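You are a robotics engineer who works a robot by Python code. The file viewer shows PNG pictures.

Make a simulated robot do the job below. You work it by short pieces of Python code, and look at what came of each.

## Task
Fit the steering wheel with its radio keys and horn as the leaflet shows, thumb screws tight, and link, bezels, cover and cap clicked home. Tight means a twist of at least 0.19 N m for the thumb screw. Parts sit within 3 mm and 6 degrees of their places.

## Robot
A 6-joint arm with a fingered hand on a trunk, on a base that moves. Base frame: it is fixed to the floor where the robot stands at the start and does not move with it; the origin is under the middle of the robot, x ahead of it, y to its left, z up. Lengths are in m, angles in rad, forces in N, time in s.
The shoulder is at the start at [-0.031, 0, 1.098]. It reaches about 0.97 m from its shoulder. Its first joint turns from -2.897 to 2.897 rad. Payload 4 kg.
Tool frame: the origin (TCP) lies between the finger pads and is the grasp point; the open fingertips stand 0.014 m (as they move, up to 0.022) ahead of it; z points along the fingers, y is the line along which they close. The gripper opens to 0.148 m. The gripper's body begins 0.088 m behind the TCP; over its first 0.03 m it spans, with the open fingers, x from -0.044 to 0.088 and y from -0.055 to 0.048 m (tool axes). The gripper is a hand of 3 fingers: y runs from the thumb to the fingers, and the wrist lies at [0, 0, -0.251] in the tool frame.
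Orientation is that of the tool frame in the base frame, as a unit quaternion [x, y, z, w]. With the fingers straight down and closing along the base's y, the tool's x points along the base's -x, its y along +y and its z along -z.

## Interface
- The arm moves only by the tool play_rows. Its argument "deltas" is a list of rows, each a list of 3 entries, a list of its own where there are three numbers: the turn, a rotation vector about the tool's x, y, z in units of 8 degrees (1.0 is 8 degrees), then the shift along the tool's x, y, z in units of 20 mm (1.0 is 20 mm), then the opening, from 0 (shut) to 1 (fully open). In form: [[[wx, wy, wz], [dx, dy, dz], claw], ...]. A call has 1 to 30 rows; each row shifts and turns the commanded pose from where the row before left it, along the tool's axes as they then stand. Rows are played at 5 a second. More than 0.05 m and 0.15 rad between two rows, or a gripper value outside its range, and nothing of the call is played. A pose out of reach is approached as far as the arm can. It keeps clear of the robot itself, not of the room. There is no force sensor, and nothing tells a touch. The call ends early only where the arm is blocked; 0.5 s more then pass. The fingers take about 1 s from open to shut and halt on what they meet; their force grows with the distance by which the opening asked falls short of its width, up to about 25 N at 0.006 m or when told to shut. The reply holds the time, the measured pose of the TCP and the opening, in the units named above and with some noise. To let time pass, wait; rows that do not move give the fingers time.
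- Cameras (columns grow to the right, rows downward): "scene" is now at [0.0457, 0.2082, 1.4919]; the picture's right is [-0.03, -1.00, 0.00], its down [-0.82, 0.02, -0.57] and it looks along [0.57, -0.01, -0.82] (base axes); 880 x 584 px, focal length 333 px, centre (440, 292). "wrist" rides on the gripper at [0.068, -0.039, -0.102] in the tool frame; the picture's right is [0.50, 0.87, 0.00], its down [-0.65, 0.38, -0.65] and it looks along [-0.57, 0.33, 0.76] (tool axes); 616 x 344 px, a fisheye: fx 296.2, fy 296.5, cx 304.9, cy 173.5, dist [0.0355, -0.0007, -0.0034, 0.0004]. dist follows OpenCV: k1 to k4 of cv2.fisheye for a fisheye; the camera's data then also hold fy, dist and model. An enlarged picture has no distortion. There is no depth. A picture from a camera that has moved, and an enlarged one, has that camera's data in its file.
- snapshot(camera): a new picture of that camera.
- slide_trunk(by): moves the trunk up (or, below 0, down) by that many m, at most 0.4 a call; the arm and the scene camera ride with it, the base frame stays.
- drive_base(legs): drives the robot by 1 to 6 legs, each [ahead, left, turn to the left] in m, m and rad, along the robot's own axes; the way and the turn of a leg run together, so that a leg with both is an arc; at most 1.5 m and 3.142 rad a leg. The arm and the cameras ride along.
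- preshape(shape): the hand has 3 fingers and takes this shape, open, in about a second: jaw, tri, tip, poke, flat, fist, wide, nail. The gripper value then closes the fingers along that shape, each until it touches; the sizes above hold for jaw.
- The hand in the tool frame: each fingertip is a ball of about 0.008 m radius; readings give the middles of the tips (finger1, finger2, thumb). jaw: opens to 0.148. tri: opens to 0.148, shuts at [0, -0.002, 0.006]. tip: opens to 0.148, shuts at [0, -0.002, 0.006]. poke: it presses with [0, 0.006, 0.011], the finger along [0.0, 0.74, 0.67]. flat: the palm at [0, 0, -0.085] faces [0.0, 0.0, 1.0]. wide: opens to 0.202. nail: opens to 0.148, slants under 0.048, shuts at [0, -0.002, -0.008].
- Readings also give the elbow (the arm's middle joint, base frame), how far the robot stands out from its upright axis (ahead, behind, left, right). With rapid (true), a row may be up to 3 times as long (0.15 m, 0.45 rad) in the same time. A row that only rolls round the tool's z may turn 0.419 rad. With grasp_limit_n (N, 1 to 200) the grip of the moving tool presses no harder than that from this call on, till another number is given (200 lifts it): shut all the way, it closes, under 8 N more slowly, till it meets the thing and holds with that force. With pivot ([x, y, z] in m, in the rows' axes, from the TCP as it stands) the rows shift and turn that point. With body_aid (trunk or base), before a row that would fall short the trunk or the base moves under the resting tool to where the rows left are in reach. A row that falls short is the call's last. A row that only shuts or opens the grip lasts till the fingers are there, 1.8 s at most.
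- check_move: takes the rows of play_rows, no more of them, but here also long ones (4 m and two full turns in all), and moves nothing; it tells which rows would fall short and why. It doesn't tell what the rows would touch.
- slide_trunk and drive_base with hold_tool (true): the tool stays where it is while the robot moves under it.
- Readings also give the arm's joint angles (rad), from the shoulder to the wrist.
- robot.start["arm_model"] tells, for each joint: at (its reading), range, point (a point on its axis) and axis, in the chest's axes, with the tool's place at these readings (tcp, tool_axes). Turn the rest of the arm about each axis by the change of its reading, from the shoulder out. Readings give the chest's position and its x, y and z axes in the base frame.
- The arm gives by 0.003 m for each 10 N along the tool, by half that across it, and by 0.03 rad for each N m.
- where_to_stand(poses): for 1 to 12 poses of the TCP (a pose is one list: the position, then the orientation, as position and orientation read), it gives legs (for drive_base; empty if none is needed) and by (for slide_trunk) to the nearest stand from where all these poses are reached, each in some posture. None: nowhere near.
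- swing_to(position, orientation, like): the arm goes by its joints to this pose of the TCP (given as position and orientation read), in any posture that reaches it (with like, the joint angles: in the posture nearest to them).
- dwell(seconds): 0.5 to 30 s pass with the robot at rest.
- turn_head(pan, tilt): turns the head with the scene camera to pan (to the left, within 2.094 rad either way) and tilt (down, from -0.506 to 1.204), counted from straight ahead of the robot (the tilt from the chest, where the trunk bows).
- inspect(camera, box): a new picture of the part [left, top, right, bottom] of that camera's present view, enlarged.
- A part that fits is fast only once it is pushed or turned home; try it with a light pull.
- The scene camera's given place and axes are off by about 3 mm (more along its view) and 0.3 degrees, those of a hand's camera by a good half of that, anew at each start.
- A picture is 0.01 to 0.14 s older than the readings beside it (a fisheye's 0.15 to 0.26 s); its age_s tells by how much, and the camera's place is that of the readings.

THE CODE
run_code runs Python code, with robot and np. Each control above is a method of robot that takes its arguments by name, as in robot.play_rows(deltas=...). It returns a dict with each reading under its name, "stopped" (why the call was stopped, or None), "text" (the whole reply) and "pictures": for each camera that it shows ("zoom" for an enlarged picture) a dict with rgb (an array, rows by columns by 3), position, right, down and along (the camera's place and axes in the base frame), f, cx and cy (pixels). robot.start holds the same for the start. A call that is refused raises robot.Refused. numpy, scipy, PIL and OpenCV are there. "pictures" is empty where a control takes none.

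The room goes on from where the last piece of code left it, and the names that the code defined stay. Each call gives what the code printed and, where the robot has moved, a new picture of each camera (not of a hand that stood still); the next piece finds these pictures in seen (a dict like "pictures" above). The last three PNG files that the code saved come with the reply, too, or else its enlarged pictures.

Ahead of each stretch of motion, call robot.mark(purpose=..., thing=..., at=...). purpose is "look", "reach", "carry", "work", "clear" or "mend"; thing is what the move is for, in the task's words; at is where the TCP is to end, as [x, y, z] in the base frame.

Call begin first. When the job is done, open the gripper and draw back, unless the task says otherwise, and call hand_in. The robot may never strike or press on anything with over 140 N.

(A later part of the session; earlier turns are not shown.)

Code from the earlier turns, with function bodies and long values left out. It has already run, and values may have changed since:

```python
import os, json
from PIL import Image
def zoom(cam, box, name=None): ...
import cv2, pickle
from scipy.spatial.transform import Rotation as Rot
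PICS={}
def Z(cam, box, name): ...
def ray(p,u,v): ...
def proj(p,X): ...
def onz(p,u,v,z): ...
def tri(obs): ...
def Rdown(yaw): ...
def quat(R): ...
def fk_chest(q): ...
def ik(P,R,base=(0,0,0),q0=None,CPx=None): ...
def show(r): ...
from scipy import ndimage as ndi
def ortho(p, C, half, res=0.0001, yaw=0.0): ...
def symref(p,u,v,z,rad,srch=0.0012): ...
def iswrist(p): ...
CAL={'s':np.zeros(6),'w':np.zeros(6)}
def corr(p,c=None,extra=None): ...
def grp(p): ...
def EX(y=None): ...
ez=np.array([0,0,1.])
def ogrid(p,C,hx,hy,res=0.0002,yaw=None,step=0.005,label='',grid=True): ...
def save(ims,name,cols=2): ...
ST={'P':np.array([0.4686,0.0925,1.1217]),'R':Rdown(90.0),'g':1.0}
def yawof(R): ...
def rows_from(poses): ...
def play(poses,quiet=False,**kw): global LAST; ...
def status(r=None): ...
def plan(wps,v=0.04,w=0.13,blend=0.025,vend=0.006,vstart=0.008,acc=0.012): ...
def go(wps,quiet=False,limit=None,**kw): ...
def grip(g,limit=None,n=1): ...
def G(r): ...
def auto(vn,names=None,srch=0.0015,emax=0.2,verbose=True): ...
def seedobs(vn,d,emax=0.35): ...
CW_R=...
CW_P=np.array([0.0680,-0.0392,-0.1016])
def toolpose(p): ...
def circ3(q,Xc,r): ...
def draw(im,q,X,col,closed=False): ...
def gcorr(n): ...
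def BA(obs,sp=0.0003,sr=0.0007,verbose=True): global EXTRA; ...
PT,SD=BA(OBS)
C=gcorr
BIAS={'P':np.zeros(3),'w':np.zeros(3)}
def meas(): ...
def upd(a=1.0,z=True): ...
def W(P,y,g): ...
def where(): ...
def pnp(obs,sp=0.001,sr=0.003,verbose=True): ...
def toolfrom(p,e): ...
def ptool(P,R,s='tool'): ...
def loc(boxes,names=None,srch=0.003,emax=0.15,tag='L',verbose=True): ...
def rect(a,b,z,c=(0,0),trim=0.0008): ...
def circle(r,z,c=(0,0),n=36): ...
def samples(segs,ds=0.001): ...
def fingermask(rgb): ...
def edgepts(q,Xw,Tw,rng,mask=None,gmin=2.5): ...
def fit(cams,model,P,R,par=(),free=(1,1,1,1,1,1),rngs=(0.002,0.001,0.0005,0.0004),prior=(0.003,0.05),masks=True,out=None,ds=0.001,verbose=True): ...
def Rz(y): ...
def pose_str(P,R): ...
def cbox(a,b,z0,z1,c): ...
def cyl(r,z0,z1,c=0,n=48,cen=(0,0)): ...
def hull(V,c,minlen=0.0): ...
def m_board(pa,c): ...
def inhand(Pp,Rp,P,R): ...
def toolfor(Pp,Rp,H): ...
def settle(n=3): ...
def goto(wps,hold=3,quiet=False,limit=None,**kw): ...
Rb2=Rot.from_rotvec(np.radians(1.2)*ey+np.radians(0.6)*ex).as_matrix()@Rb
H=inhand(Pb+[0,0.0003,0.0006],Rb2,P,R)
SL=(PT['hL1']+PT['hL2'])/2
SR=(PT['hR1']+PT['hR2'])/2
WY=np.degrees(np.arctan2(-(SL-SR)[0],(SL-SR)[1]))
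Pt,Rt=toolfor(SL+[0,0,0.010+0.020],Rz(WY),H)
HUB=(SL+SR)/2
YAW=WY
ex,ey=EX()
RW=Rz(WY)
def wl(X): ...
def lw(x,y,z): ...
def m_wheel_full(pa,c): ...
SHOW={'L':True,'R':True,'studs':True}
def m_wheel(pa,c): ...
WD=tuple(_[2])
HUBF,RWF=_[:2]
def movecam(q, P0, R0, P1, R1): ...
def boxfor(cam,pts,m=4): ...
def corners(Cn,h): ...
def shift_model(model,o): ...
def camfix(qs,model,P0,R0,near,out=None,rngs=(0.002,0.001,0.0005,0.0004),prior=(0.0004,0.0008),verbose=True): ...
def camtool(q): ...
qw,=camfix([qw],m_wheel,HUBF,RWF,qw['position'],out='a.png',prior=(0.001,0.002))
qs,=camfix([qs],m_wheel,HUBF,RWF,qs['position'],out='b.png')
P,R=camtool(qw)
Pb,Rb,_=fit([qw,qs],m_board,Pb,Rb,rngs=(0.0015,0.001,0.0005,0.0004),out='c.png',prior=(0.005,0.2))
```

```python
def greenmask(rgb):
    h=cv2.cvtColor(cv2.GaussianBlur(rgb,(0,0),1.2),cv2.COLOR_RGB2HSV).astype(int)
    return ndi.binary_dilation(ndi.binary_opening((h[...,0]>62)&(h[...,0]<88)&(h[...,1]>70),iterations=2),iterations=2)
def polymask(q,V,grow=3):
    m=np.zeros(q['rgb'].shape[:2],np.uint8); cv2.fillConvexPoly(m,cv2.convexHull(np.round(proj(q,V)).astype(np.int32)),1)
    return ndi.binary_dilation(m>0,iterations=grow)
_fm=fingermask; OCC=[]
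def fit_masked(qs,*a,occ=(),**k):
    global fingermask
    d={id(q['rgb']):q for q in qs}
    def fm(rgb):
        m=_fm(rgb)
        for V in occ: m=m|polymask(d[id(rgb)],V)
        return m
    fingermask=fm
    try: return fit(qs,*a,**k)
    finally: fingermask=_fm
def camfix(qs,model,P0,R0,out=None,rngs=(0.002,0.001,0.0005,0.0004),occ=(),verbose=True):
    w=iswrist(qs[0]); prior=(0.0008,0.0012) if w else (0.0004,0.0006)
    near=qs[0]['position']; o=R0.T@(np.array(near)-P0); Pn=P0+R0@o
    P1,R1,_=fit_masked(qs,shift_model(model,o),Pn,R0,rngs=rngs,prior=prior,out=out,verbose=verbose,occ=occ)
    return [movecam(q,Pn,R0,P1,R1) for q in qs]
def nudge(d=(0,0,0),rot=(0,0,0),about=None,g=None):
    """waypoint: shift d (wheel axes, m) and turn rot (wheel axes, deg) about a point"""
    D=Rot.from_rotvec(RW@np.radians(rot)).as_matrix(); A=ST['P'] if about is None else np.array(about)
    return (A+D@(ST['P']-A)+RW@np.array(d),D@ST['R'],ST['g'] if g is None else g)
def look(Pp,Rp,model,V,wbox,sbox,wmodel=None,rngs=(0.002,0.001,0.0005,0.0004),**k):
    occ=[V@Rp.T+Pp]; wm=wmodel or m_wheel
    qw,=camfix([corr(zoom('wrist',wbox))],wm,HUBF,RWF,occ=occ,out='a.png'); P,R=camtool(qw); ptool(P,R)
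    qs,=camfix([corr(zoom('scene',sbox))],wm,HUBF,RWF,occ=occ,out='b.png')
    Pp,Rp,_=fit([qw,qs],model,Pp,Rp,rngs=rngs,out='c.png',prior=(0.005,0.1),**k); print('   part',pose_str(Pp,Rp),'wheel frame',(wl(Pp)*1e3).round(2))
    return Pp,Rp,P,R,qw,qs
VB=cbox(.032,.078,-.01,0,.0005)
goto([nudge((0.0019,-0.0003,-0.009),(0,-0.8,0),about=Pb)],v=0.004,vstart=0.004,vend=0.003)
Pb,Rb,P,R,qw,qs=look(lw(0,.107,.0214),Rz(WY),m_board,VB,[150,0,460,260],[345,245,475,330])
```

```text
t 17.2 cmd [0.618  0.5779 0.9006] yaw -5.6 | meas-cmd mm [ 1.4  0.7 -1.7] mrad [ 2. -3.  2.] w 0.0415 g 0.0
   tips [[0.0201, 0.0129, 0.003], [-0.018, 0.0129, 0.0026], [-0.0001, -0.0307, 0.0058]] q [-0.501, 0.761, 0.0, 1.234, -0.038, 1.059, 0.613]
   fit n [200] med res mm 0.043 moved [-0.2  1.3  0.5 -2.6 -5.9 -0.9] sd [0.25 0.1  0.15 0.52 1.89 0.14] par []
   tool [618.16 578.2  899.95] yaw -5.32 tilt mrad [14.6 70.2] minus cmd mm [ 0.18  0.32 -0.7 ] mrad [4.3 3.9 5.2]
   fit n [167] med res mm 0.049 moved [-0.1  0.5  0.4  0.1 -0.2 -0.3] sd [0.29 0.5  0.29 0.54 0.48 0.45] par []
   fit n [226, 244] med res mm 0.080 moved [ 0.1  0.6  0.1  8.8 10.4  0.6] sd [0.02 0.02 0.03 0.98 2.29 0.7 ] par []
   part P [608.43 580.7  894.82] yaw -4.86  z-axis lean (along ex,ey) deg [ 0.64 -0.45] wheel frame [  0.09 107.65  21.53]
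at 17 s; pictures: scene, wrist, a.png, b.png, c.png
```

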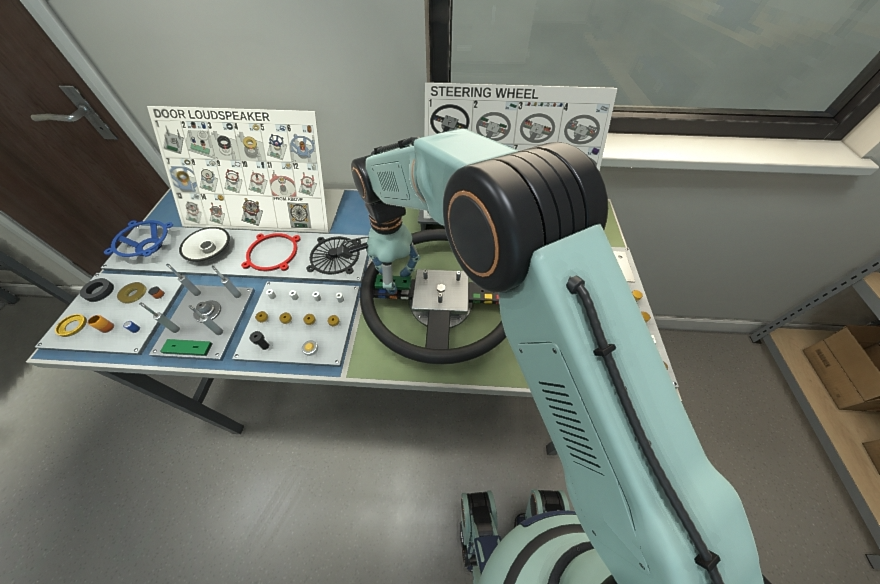

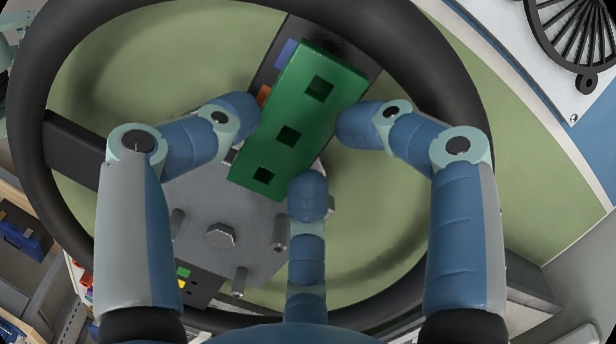

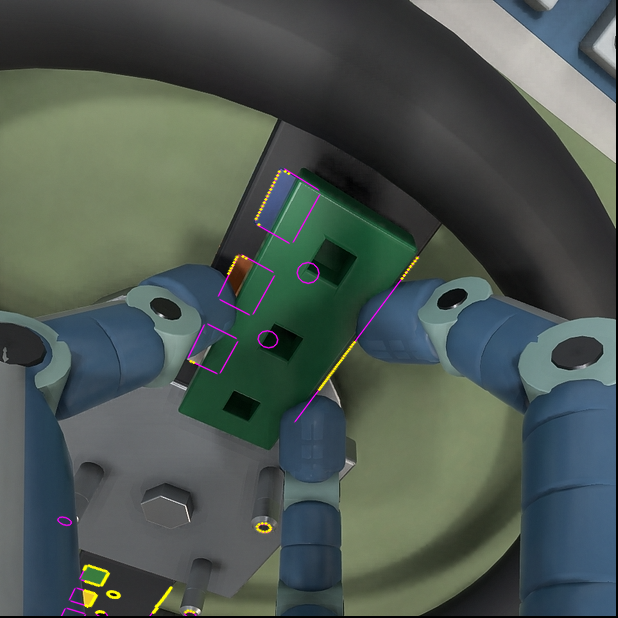

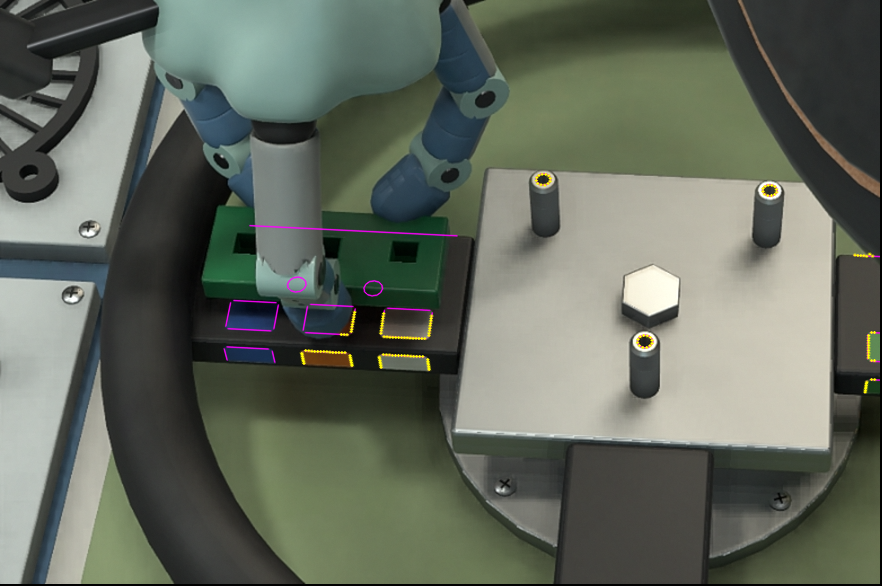

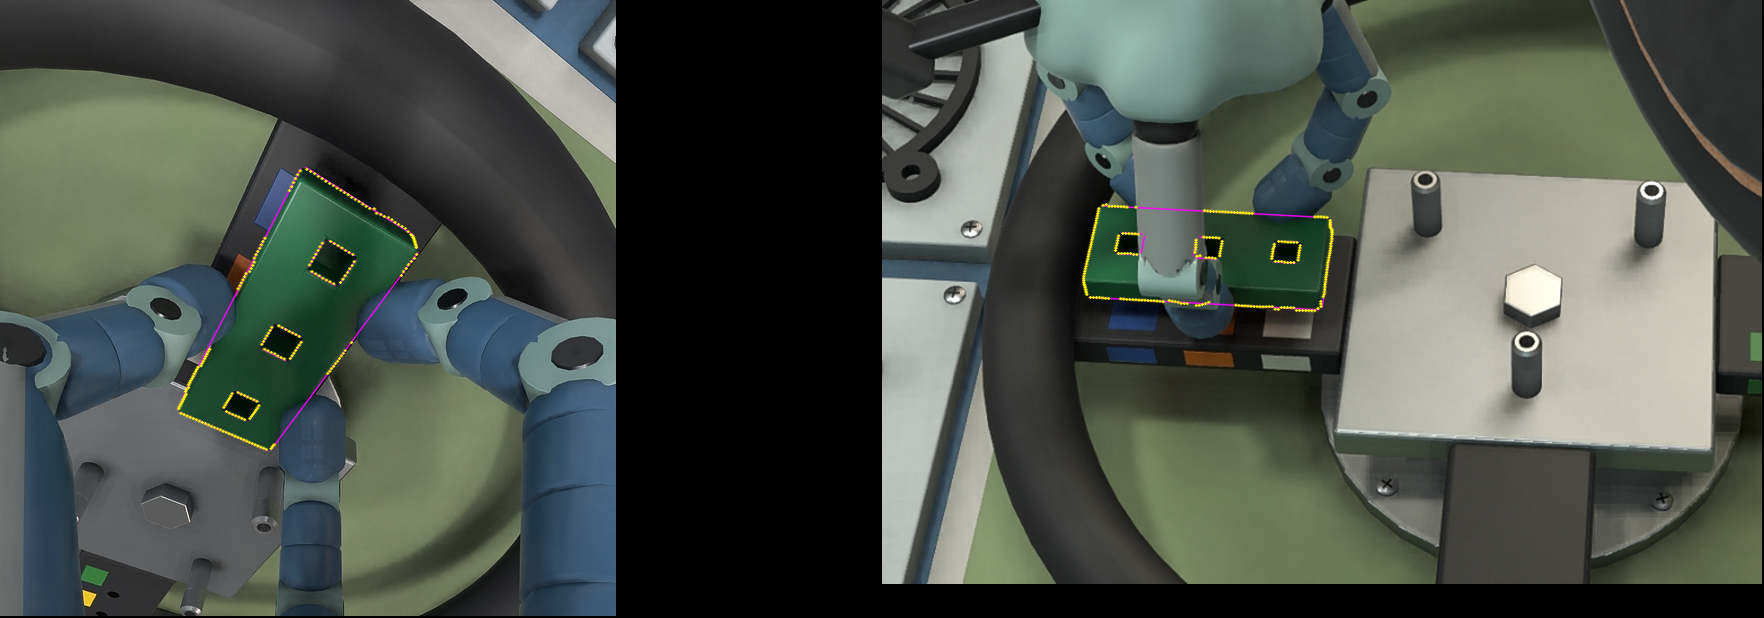

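```python
goto([nudge((0.0001,-0.0007,-0.0015)),nudge((0.0001,-0.0007,-0.0075))],v=0.002,vstart=0.002,vend=0.002,blend=0.001)
Pb,Rb,P,R,qw,qs=look(lw(0,.107,.014),Rz(WY),m_board,VB,[150,0,460,260],[345,245,475,330])
os.remove('a.png'); os.remove('b.png')
```

```text
t 18.7 cmd [0.618  0.5772 0.8931] yaw -5.6 | meas-cmd mm [ 2.  -0.2 -1.1] mrad [ 2. -3.  2.] w 0.041 g 0.0
   tips [[0.0201, 0.0134, 0.0046], [-0.018, 0.0129, 0.0026], [-0.0001, -0.0307, 0.0058]] q [-0.497, 0.77, 0.0, 1.243, -0.038, 1.044, 0.611]
   fit n [138] med res mm 0.038 moved [ 0.4  1.4 -0.5 -2.9 -6.8 -1.9] sd [0.29 0.13 0.19 0.69 2.4  0.16] par []
   tool [617.83 577.3  892.02] yaw -5.32 tilt mrad [14.8 70. ] minus cmd mm [-0.19  0.13 -1.12] mrad [4.5 3.8 5.2]
   fit n [142] med res mm 0.038 moved [-0.1  0.6  0.3  0.  -0.2 -0.2] sd [0.3  0.47 0.28 0.52 0.48 0.44] par []
   fit n [232, 238] med res mm 0.096 moved [-0.2 -0.2 -0.9 -4.4 19.6 10.1] sd [0.02 0.01 0.04 1.29 3.39 0.76] par []
   part P [608.14 579.86 886.44] yaw -4.33  z-axis lean (along ex,ey) deg [1.1  0.35] wheel frame [ -0.13 106.78  13.14]
at 19 s; pictures: scene, wrist, c.png
```

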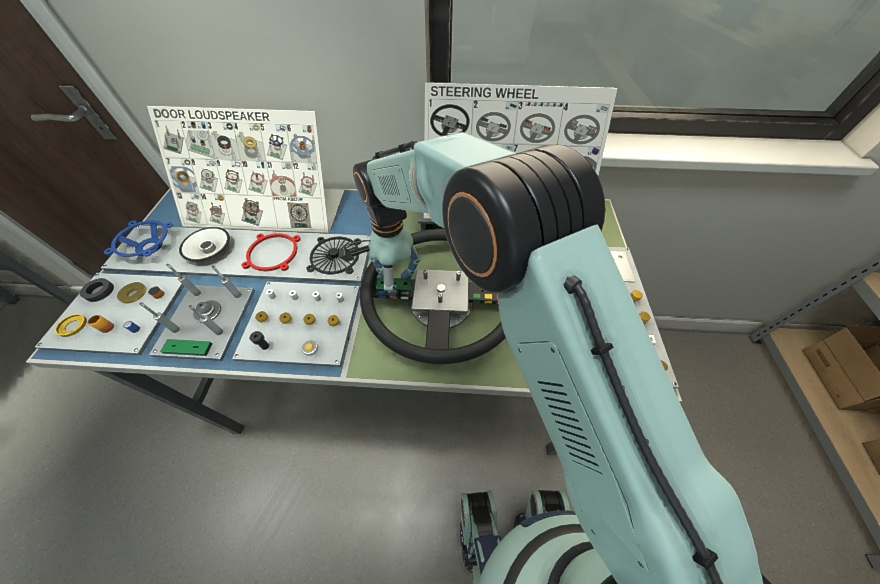

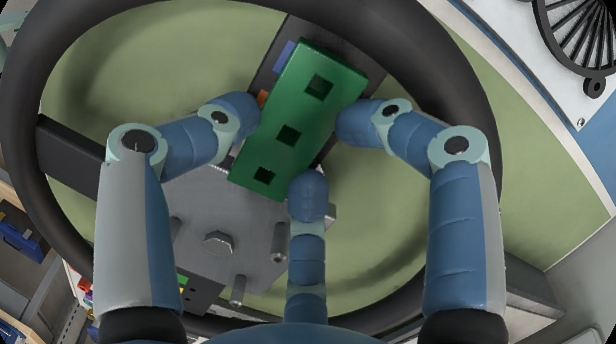

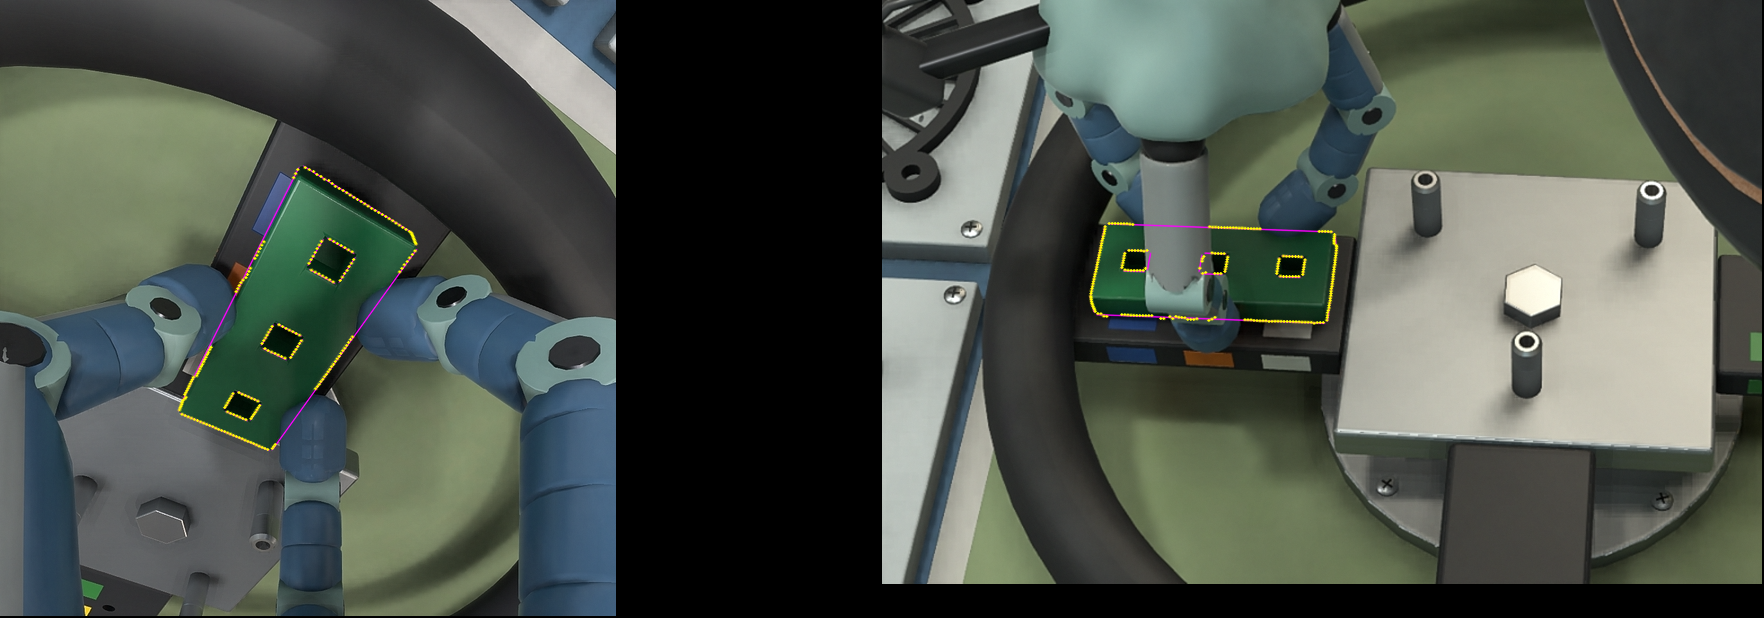

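```python
goto([nudge((0.0,0.0001,-0.0042))],v=0.002,vstart=0.002,vend=0.002)
Pb,Rb,P,R,qw,qs=look(lw(0,.107,.0102),Rz(WY),m_board,VB,[150,0,460,260],[345,245,475,330])
os.remove('a.png'); os.remove('b.png')
```

```text
t 20.0 cmd [0.618  0.5773 0.8889] yaw -5.6 | meas-cmd mm [ 1.2  0.3 -0.4] mrad [ 2. -3.  3.] w 0.0413 g 0.0
   tips [[0.0201, 0.0134, 0.0046], [-0.018, 0.0129, 0.0026], [-0.0001, -0.0307, 0.0058]] q [-0.497, 0.775, 0.0, 1.243, -0.038, 1.037, 0.611]
   fit n [87] med res mm 0.055 moved [ 0.9  3.5  3.4  4.8 -0.2  1.7] sd [0.15 0.26 0.19 0.74 1.2  0.33] par []
   tool [618.71 573.86 886.05] yaw -5.61 tilt mrad [ 6.7 63.6] minus cmd mm [ 0.68 -3.41 -2.9 ] mrad [-3.9 -2.6  0.6]
   fit n [126] med res mm 0.034 moved [-0.1  0.5  0.3  0.1 -0.2 -0.2] sd [0.3  0.48 0.27 0.53 0.48 0.46] par []
   fit n [119, 229] med res mm 0.104 moved [  0.3  -0.2   0.1 -10.8 -32.6   2.1] sd [0.03 0.02 0.05 1.7  2.81 0.99] par []
   part P [608.62 579.83 883.58] yaw -4.77  z-axis lean (along ex,ey) deg [-1.91  0.46] wheel frame [  0.35 106.79  10.29]
at 20 s; pictures: scene, wrist, c.png
```

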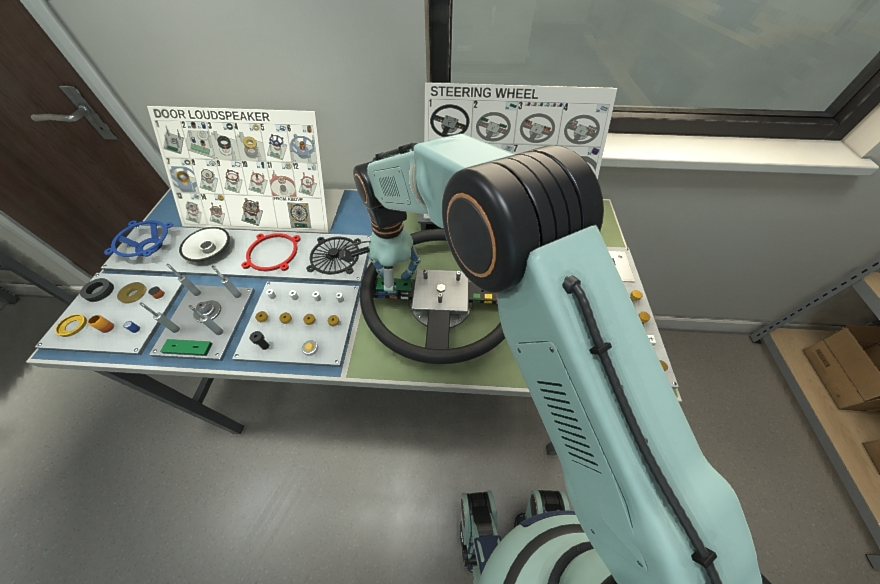

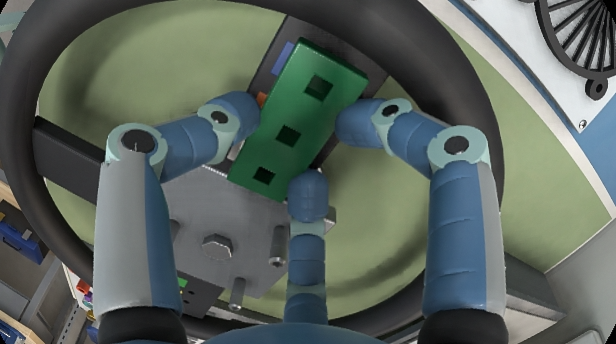

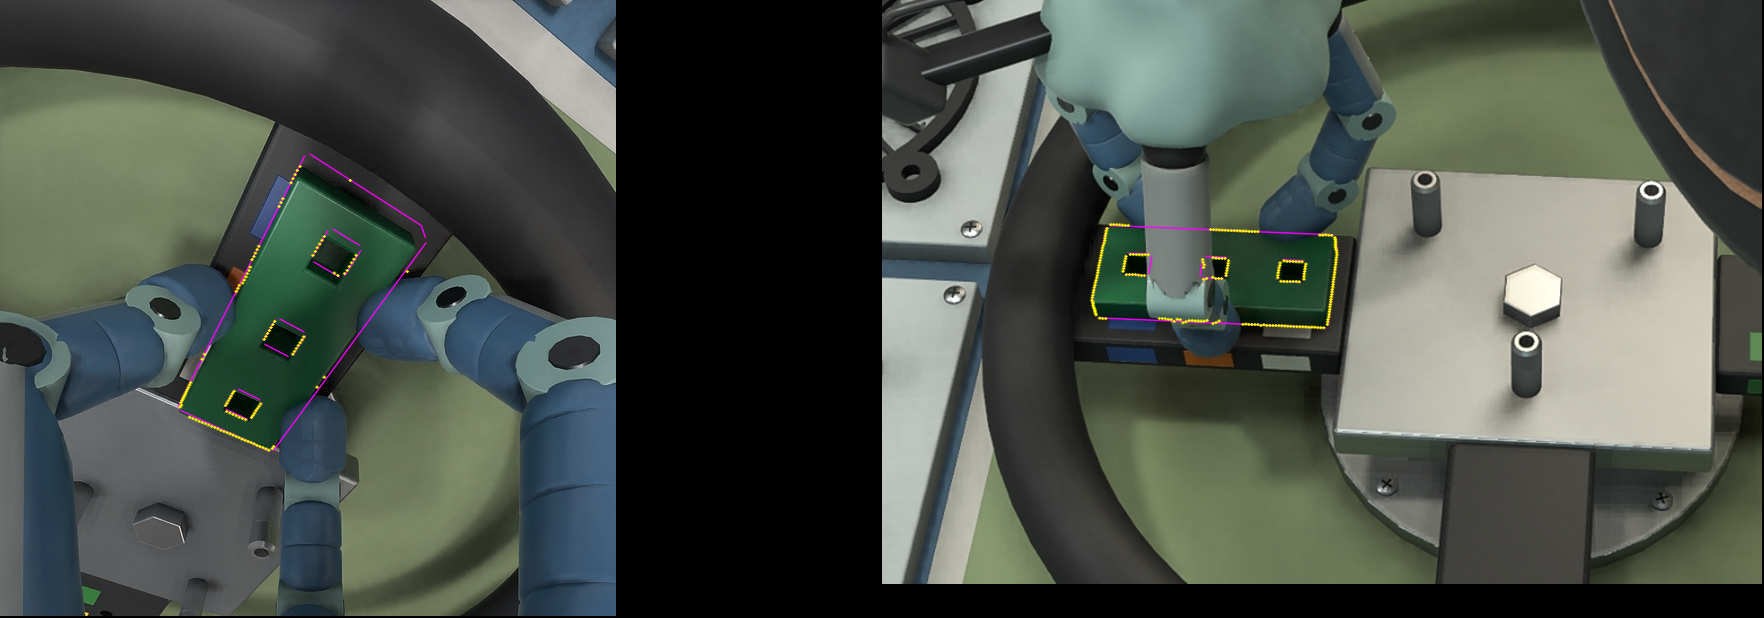

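```python
robot.mark(purpose='clear',thing='left key board',at=[0.618,0.577,0.94])
play([(ST['P'],ST['R'],G(0.038))],quiet=True)
T=PT['b2b']+ex*0.0082+ey*0.004
BIAS['P']=np.array([0.0005,-0.0003,0.0])
robot.mark(purpose='reach',thing='right key board',at=[T[0],T[1],0.849])
g=G(0.0362)
goto([nudge((0,0,0.055)),W([T[0]+0.004,T[1]+0.03,0.945],YAW,g),W([T[0],T[1],0.872],YAW,g)],vstart=0.005,blend=0.03)
P,R,o=loc([[170,20,440,250],[0,0,250,160]],['b2a','b2b','b2c','kRe','kBl','kYe','kGr','sl2','sl3','pN','cap'])
print('err',RW.T@(P-T)*1e3)
p=Z('scene',[360,262,460,322],'a')
```

```text
t 25.7 cmd [0.5475 0.1124 0.872 ] yaw -4.9 | meas-cmd mm [ 0.  -0.1 -2.1] mrad [ 1. -1.  2.] w 0.0569 g 0.381
   tips [[0.0308, 0.0182, 0.0052], [-0.0324, 0.0178, 0.0061], [0.0, -0.036, 0.0058]] q [0.351, 0.504, 0.0, 1.84, 0.089, 0.653, -0.333]
   pnp ex [ 0.32 -1.34 -0.44 -1.89  0.89 -2.57] sd [0.12 0.12 0.07 0.81 0.84 0.35] {'b2a': 0.0, 'b2b': 0.03, 'b2c': 0.03, 'kBl': 0.02, 'sl3': 0.06, 'kRe': 0.02, 'kGr': 0.1, 'sl2': 0.05, 'cap': 0.06}
   tool [546.91 112.03 870.32] yaw -4.91 tilt mrad [ 0.7 -0.4] minus cmd mm [-0.58 -0.42 -1.68] mrad [ 0.7 -0.4 -0.1]
err [-1.069  -0.2071 28.0087]
at 26 s; pictures: scene, wrist, a.png
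```

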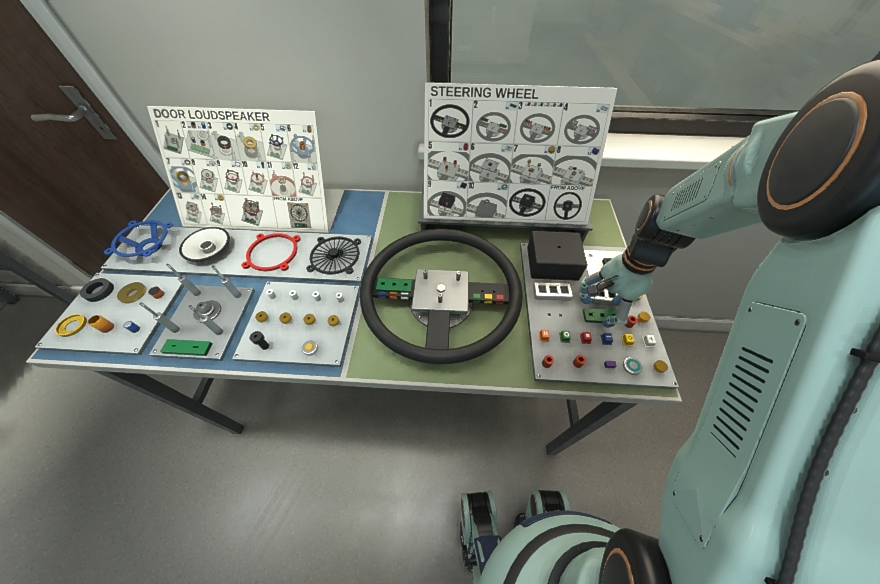

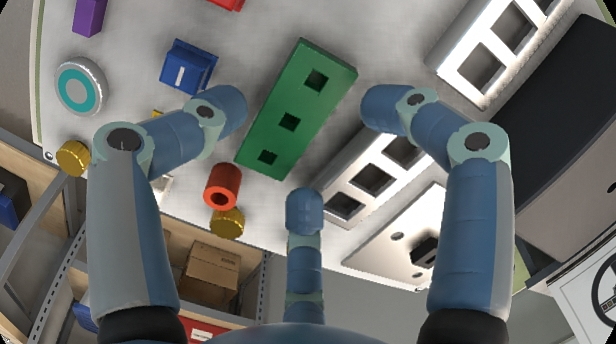

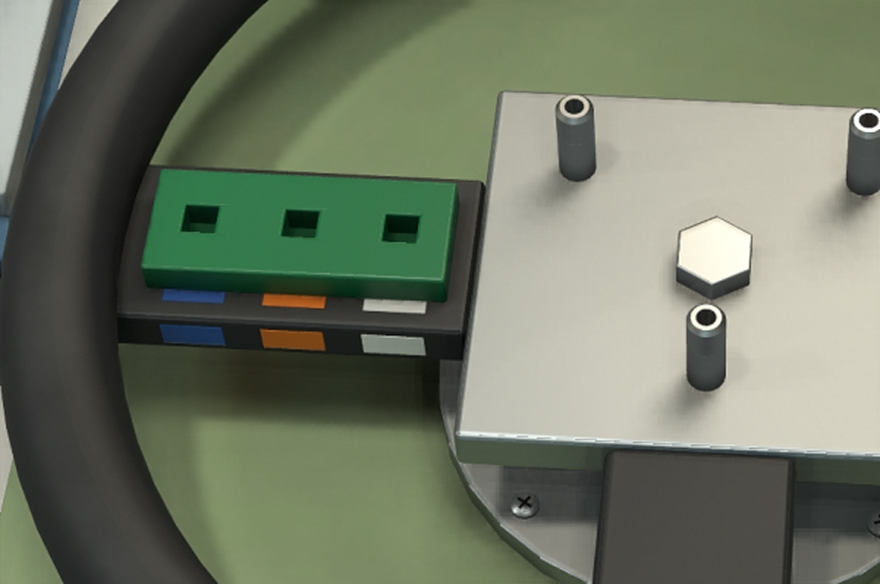

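```python
goto([nudge((0.0009,0.0002,-0.004)),nudge((0.0009,0.0002,-0.0215))],v=0.006,vstart=0.004,vend=0.002,acc=0.002,blend=0.002,hold=2)
P,R,o=loc([[0,0,250,160],[170,20,440,250]],['b2a','b2b','b2c','kRe','kBl','kYe','kGr','sl2','sl3','pN','cap'])
print('err',RW.T@(P-T)*1e3)
Image.fromarray(PICS['L1']['rgb']).save('b.png')
p=Z('scene',[560,275,650,335],'a')
```

```text
t 27.2 cmd [0.5484 0.1126 0.8505] yaw -4.9 | meas-cmd mm [ 1.2  1.  -1.1] mrad [ 1. -1.  2.] w 0.0569 g 0.381
   tips [[0.0308, 0.0182, 0.0052], [-0.0308, 0.0181, 0.0062], [0.0, -0.036, 0.0058]] q [0.347, 0.55, 0.0, 1.834, 0.094, 0.614, -0.335]
   pnp ex [ 0.39 -1.39 -1.07  1.57  2.01 -0.64] sd [0.06 0.11 0.08 0.86 0.44 0.3 ] {'kRe': 0.02, 'kBl': 0.02, 'kGr': 0.04, 'cap': 0.01, 'b2a': 0.01, 'b2b': 0.03, 'b2c': 0.05, 'sl3': 0.03, 'pN': 0.05}
   tool [548.97 111.97 849.7 ] yaw -4.92 tilt mrad [1.6 0.5] minus cmd mm [ 0.56 -0.6  -0.8 ] mrad [ 1.6  0.5 -0.3]
err [ 0.9881 -0.0959  7.3893]
at 27 s; pictures: scene, wrist, b.png, a.png
```

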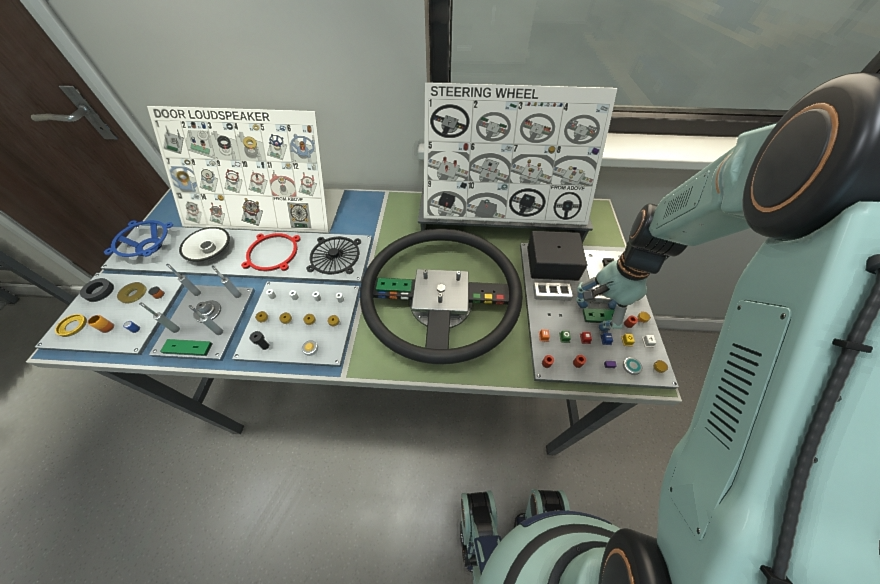

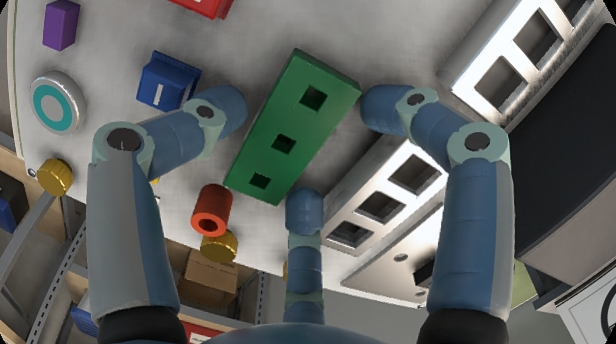

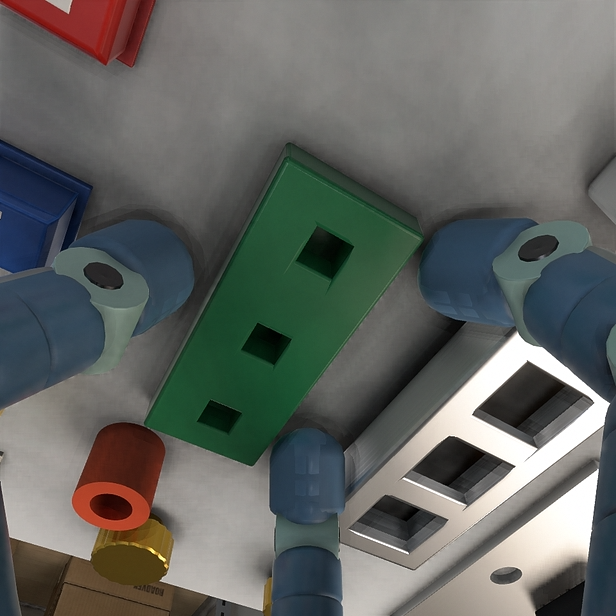

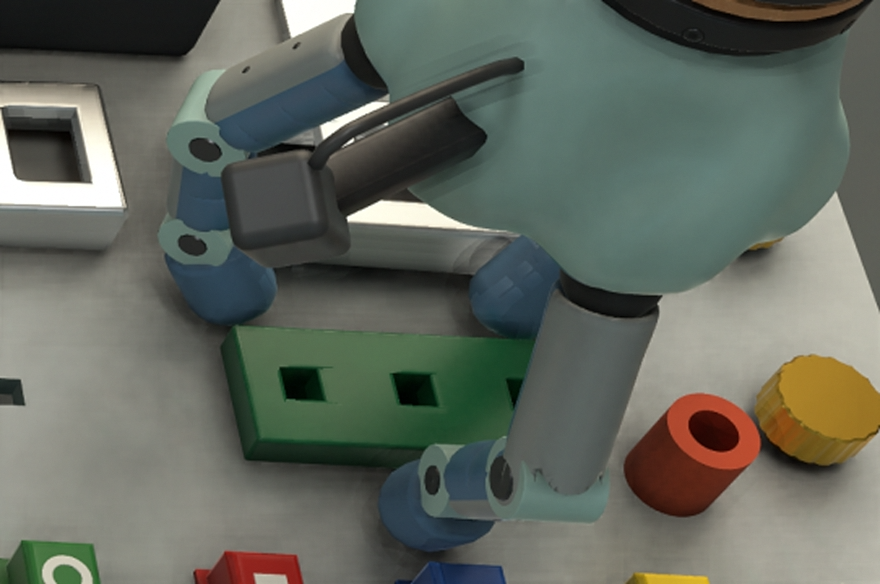

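```python
play([nudge((-0.0008,0,-0.001))],quiet=True)
grip(0.0,limit=6)
robot.mark(purpose='carry',thing='right key board',at=[0.598,0.366,0.89])
goto([nudge((0,0,0.03))],v=0.008,vstart=0.003,acc=0.003,vend=0.005)
P,R,o=loc([[170,20,440,250],[0,0,250,160]],['kRe','kBl','kYe','kGr','sl2','sl3','pN','cap'])
def tray_cam(box):
    PICS['S']=zoom('scene',box); o=auto('S',[k for k in TRAYF],srch=0.002,emax=0.1,verbose=False)
    return corr(PICS['S'],None,pnp(o,0.0005,0.0007))
TRAYF=['kOr','kRe','kBl','kYe','kGr','kWh','sl1','sl2','sl3','cap','covh']
qs=tray_cam([540,275,686,372])
Pb,Rb,_=fit([C('L0')],m_board,PT['b2b']+[0,0.0,0.03],Rz(YAW),rngs=(0.003,0.002,0.001,0.0005,0.0004),prior=(0.005,0.2)); print(pose_str(Pb,Rb))
Pb,Rb,_=fit([C('L0'),qs],m_board,Pb,Rb,rngs=(0.0015,0.001,0.0005,0.0004),out='c.png',prior=(0.005,0.2)); print(pose_str(Pb,Rb))
H=inhand(Pb,Rb,P,R); print(H[0])
```

```text
t 28.7 cmd [0.5476 0.1126 0.8495] yaw -4.9 | meas-cmd mm [1.4 0.1 0.3] mrad [ 1. -1.  2.] w 0.0429 g 0.0
   tips [[0.0256, 0.015, 0.0067], [-0.0251, 0.0153, 0.0061], [0.0003, -0.0302, 0.0059]] q [0.347, 0.548, 0.0, 1.838, 0.093, 0.613, -0.335]
t 30.5 cmd [0.5476 0.1126 0.8795] yaw -4.9 | meas-cmd mm [-0.2  1.7 -1.2] mrad [ 1. -1.  2.] w 0.0397 g 0.0
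   tips [[0.0203, 0.0129, 0.0046], [-0.0198, 0.0131, 0.0051], [0.0003, -0.0302, 0.0059]] q [0.351, 0.49, 0.0, 1.836, 0.087, 0.67, -0.332]
   pnp ex [ 0.15 -0.9  -0.38 -3.16 -1.03 -1.56] sd [0.19 0.16 0.13 1.04 1.48 0.48] {'kBl': 0.02, 'kRe': 0.01, 'kGr': 0.08, 'sl2': 0.07, 'cap': 0.07}
   tool [547.49 112.01 878.74] yaw -4.90 tilt mrad [ 0.1 -1. ] minus cmd mm [-0.11 -0.63 -0.76] mrad [ 0.1 -1.  -0.1]
   pnp ex [-0.19 -0.17  0.04 -0.13  0.16 -0.22] sd [0.34 0.28 0.33 0.42 0.49 0.28] {'kOr': 0.01, 'kRe': 0.04, 'kBl': 0.07, 'kYe': 0.03, 'kGr': 0.0, 'kWh': 0.06, 'sl1': 0.02, 'sl2': 0.04, 'sl3': 0.05, 'cap': 0.04}
   fit n [244] med res mm 0.027 moved [-1.1  0.  -0.7 -4.4 -7.2 -1.7] sd [0.03 0.03 0.08 1.52 2.76 0.57] par []
P [538.35 108.89 871.64] yaw -5.00  z-axis lean (along ex,ey) deg [-0.43  0.21]
   fit n [244, 182] med res mm 0.045 moved [-0.   0.   0.1  3.  -0.5  0.2] sd [0.02 0.02 0.04 0.9  2.33 0.52] par []
P [538.33 108.93 871.77] yaw -4.98  z-axis lean (along ex,ey) deg [-0.45  0.04]
[-0.0039 -0.0089  0.007 ]
at 31 s; pictures: scene, wrist, c.png
```

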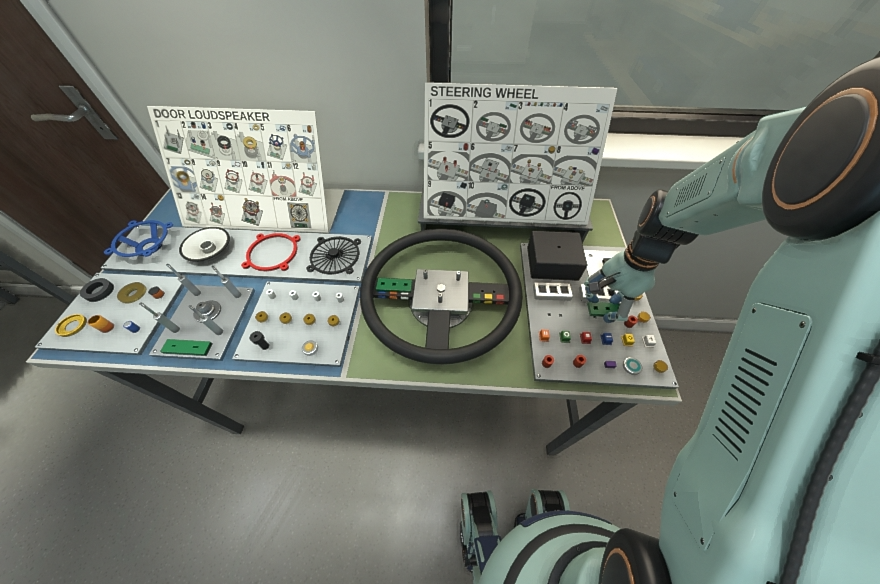

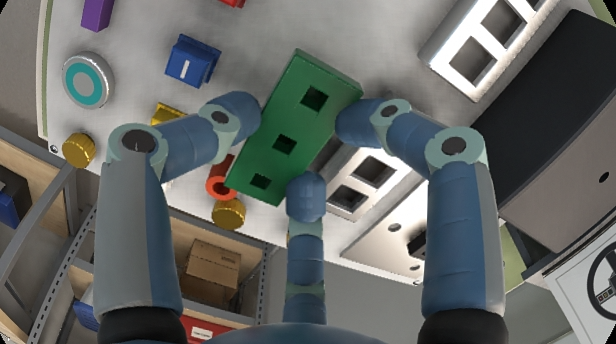

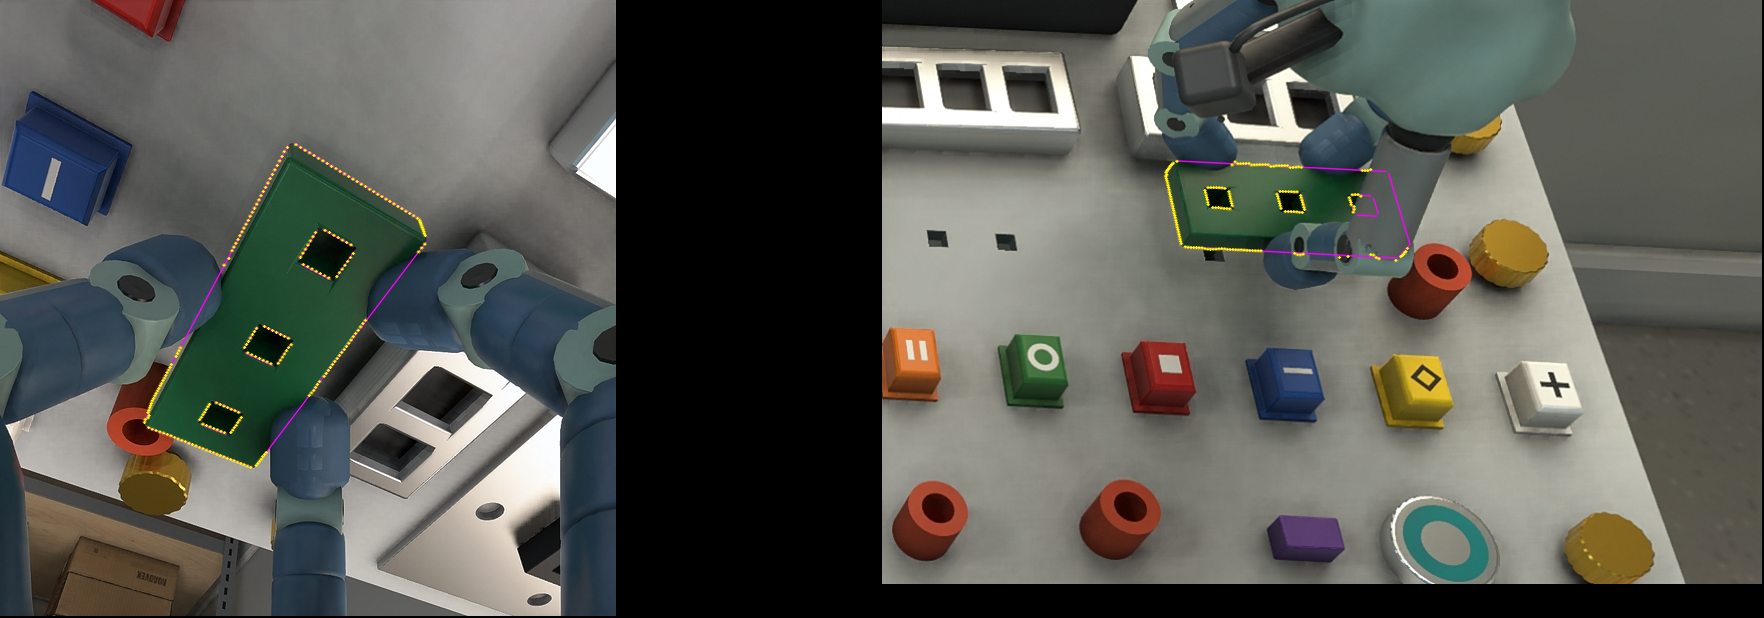

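```python
def torus_sil(Rm,rm,z,c,n=120):
    th=np.linspace(0,2*np.pi,n+1); er=np.stack([np.cos(th),np.sin(th),0*th],1); Cc=Rm*er+[0,0,z]; d=Cc-c
    a=(d*er).sum(1); b=d[:,2]; L=np.hypot(a,b); ph=np.arctan2(b,a); S=[]
    for s in (1,-1):
        an=ph+s*np.arccos(np.clip(-rm/L,-1,1)); Pp=Cc+rm*(np.cos(an)[:,None]*er+np.sin(an)[:,None]*ez); S+=list(zip(Pp[:-1],Pp[1:]))
    return S
def bar_sil(w,t,ch,c,axis,s0,s1):
    # the two outline edges of a chamfered bar along an axis (0: x, 1: y)
    pr=np.array([(sx*u,z) for sx in (-1,1) for u,z in ((w/2,-ch),(w/2-ch,0),(w/2,-t+ch),(w/2-ch,-t))]); cc=np.array([c[1-axis],c[2]])
    an=np.arctan2(pr[:,0]-cc[0],cc[1]-pr[:,1]); S=[]
    for i in (an.argmin(),an.argmax()):
        u,z=pr[i]; S.append(((u,s0,z),(u,s1,z)) if axis==1 else ((s0,u,z),(s1,u,z)))
    return S
def m_extra(pa,c):
    Rm,rm,zr,w,t,w2,hx,hy,ht=pa if len(pa) else WX
    S=torus_sil(Rm,rm,zr,c)+bar_sil(w,t,.0015,c,1,.075,.14)+bar_sil(w,t,.0015,c,1,-.075,-.14)+bar_sil(w2,t,.0015,c,0,-.085,-.14)
    return S
qs_=[C('B_hub'),C('A_hub'),corr(PICS['s0w'],None,EXTRA[grp(PICS['A_hub'])]),C('B_w3'),C('B_w2'),C('B_w1')]
def m_e(pa,c): return m_extra(list(pa)+[.11,.122,.016],c)
_=fit(qs_,m_e,HUBF,RWF,par=(.170,.015,-.002,.05,.014,.046),free=(0,0,0,0,0,0),rngs=(0.005,0.003,0.002,0.001,0.0005),out='c.png',ds=0.003); WX=tuple(_[2])+(.11,.122,.016)
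```

```text
fit n [444, 564, 813, 196, 219, 155] med res mm 0.141 moved [0. 0. 0. 0. 0. 0.] sd [0.01 0.01 0.01 0.03 0.04 0.04] par [168.1   14.77   4.19  50.28  12.63  47.31]
at 31 s; pictures: c.png
```

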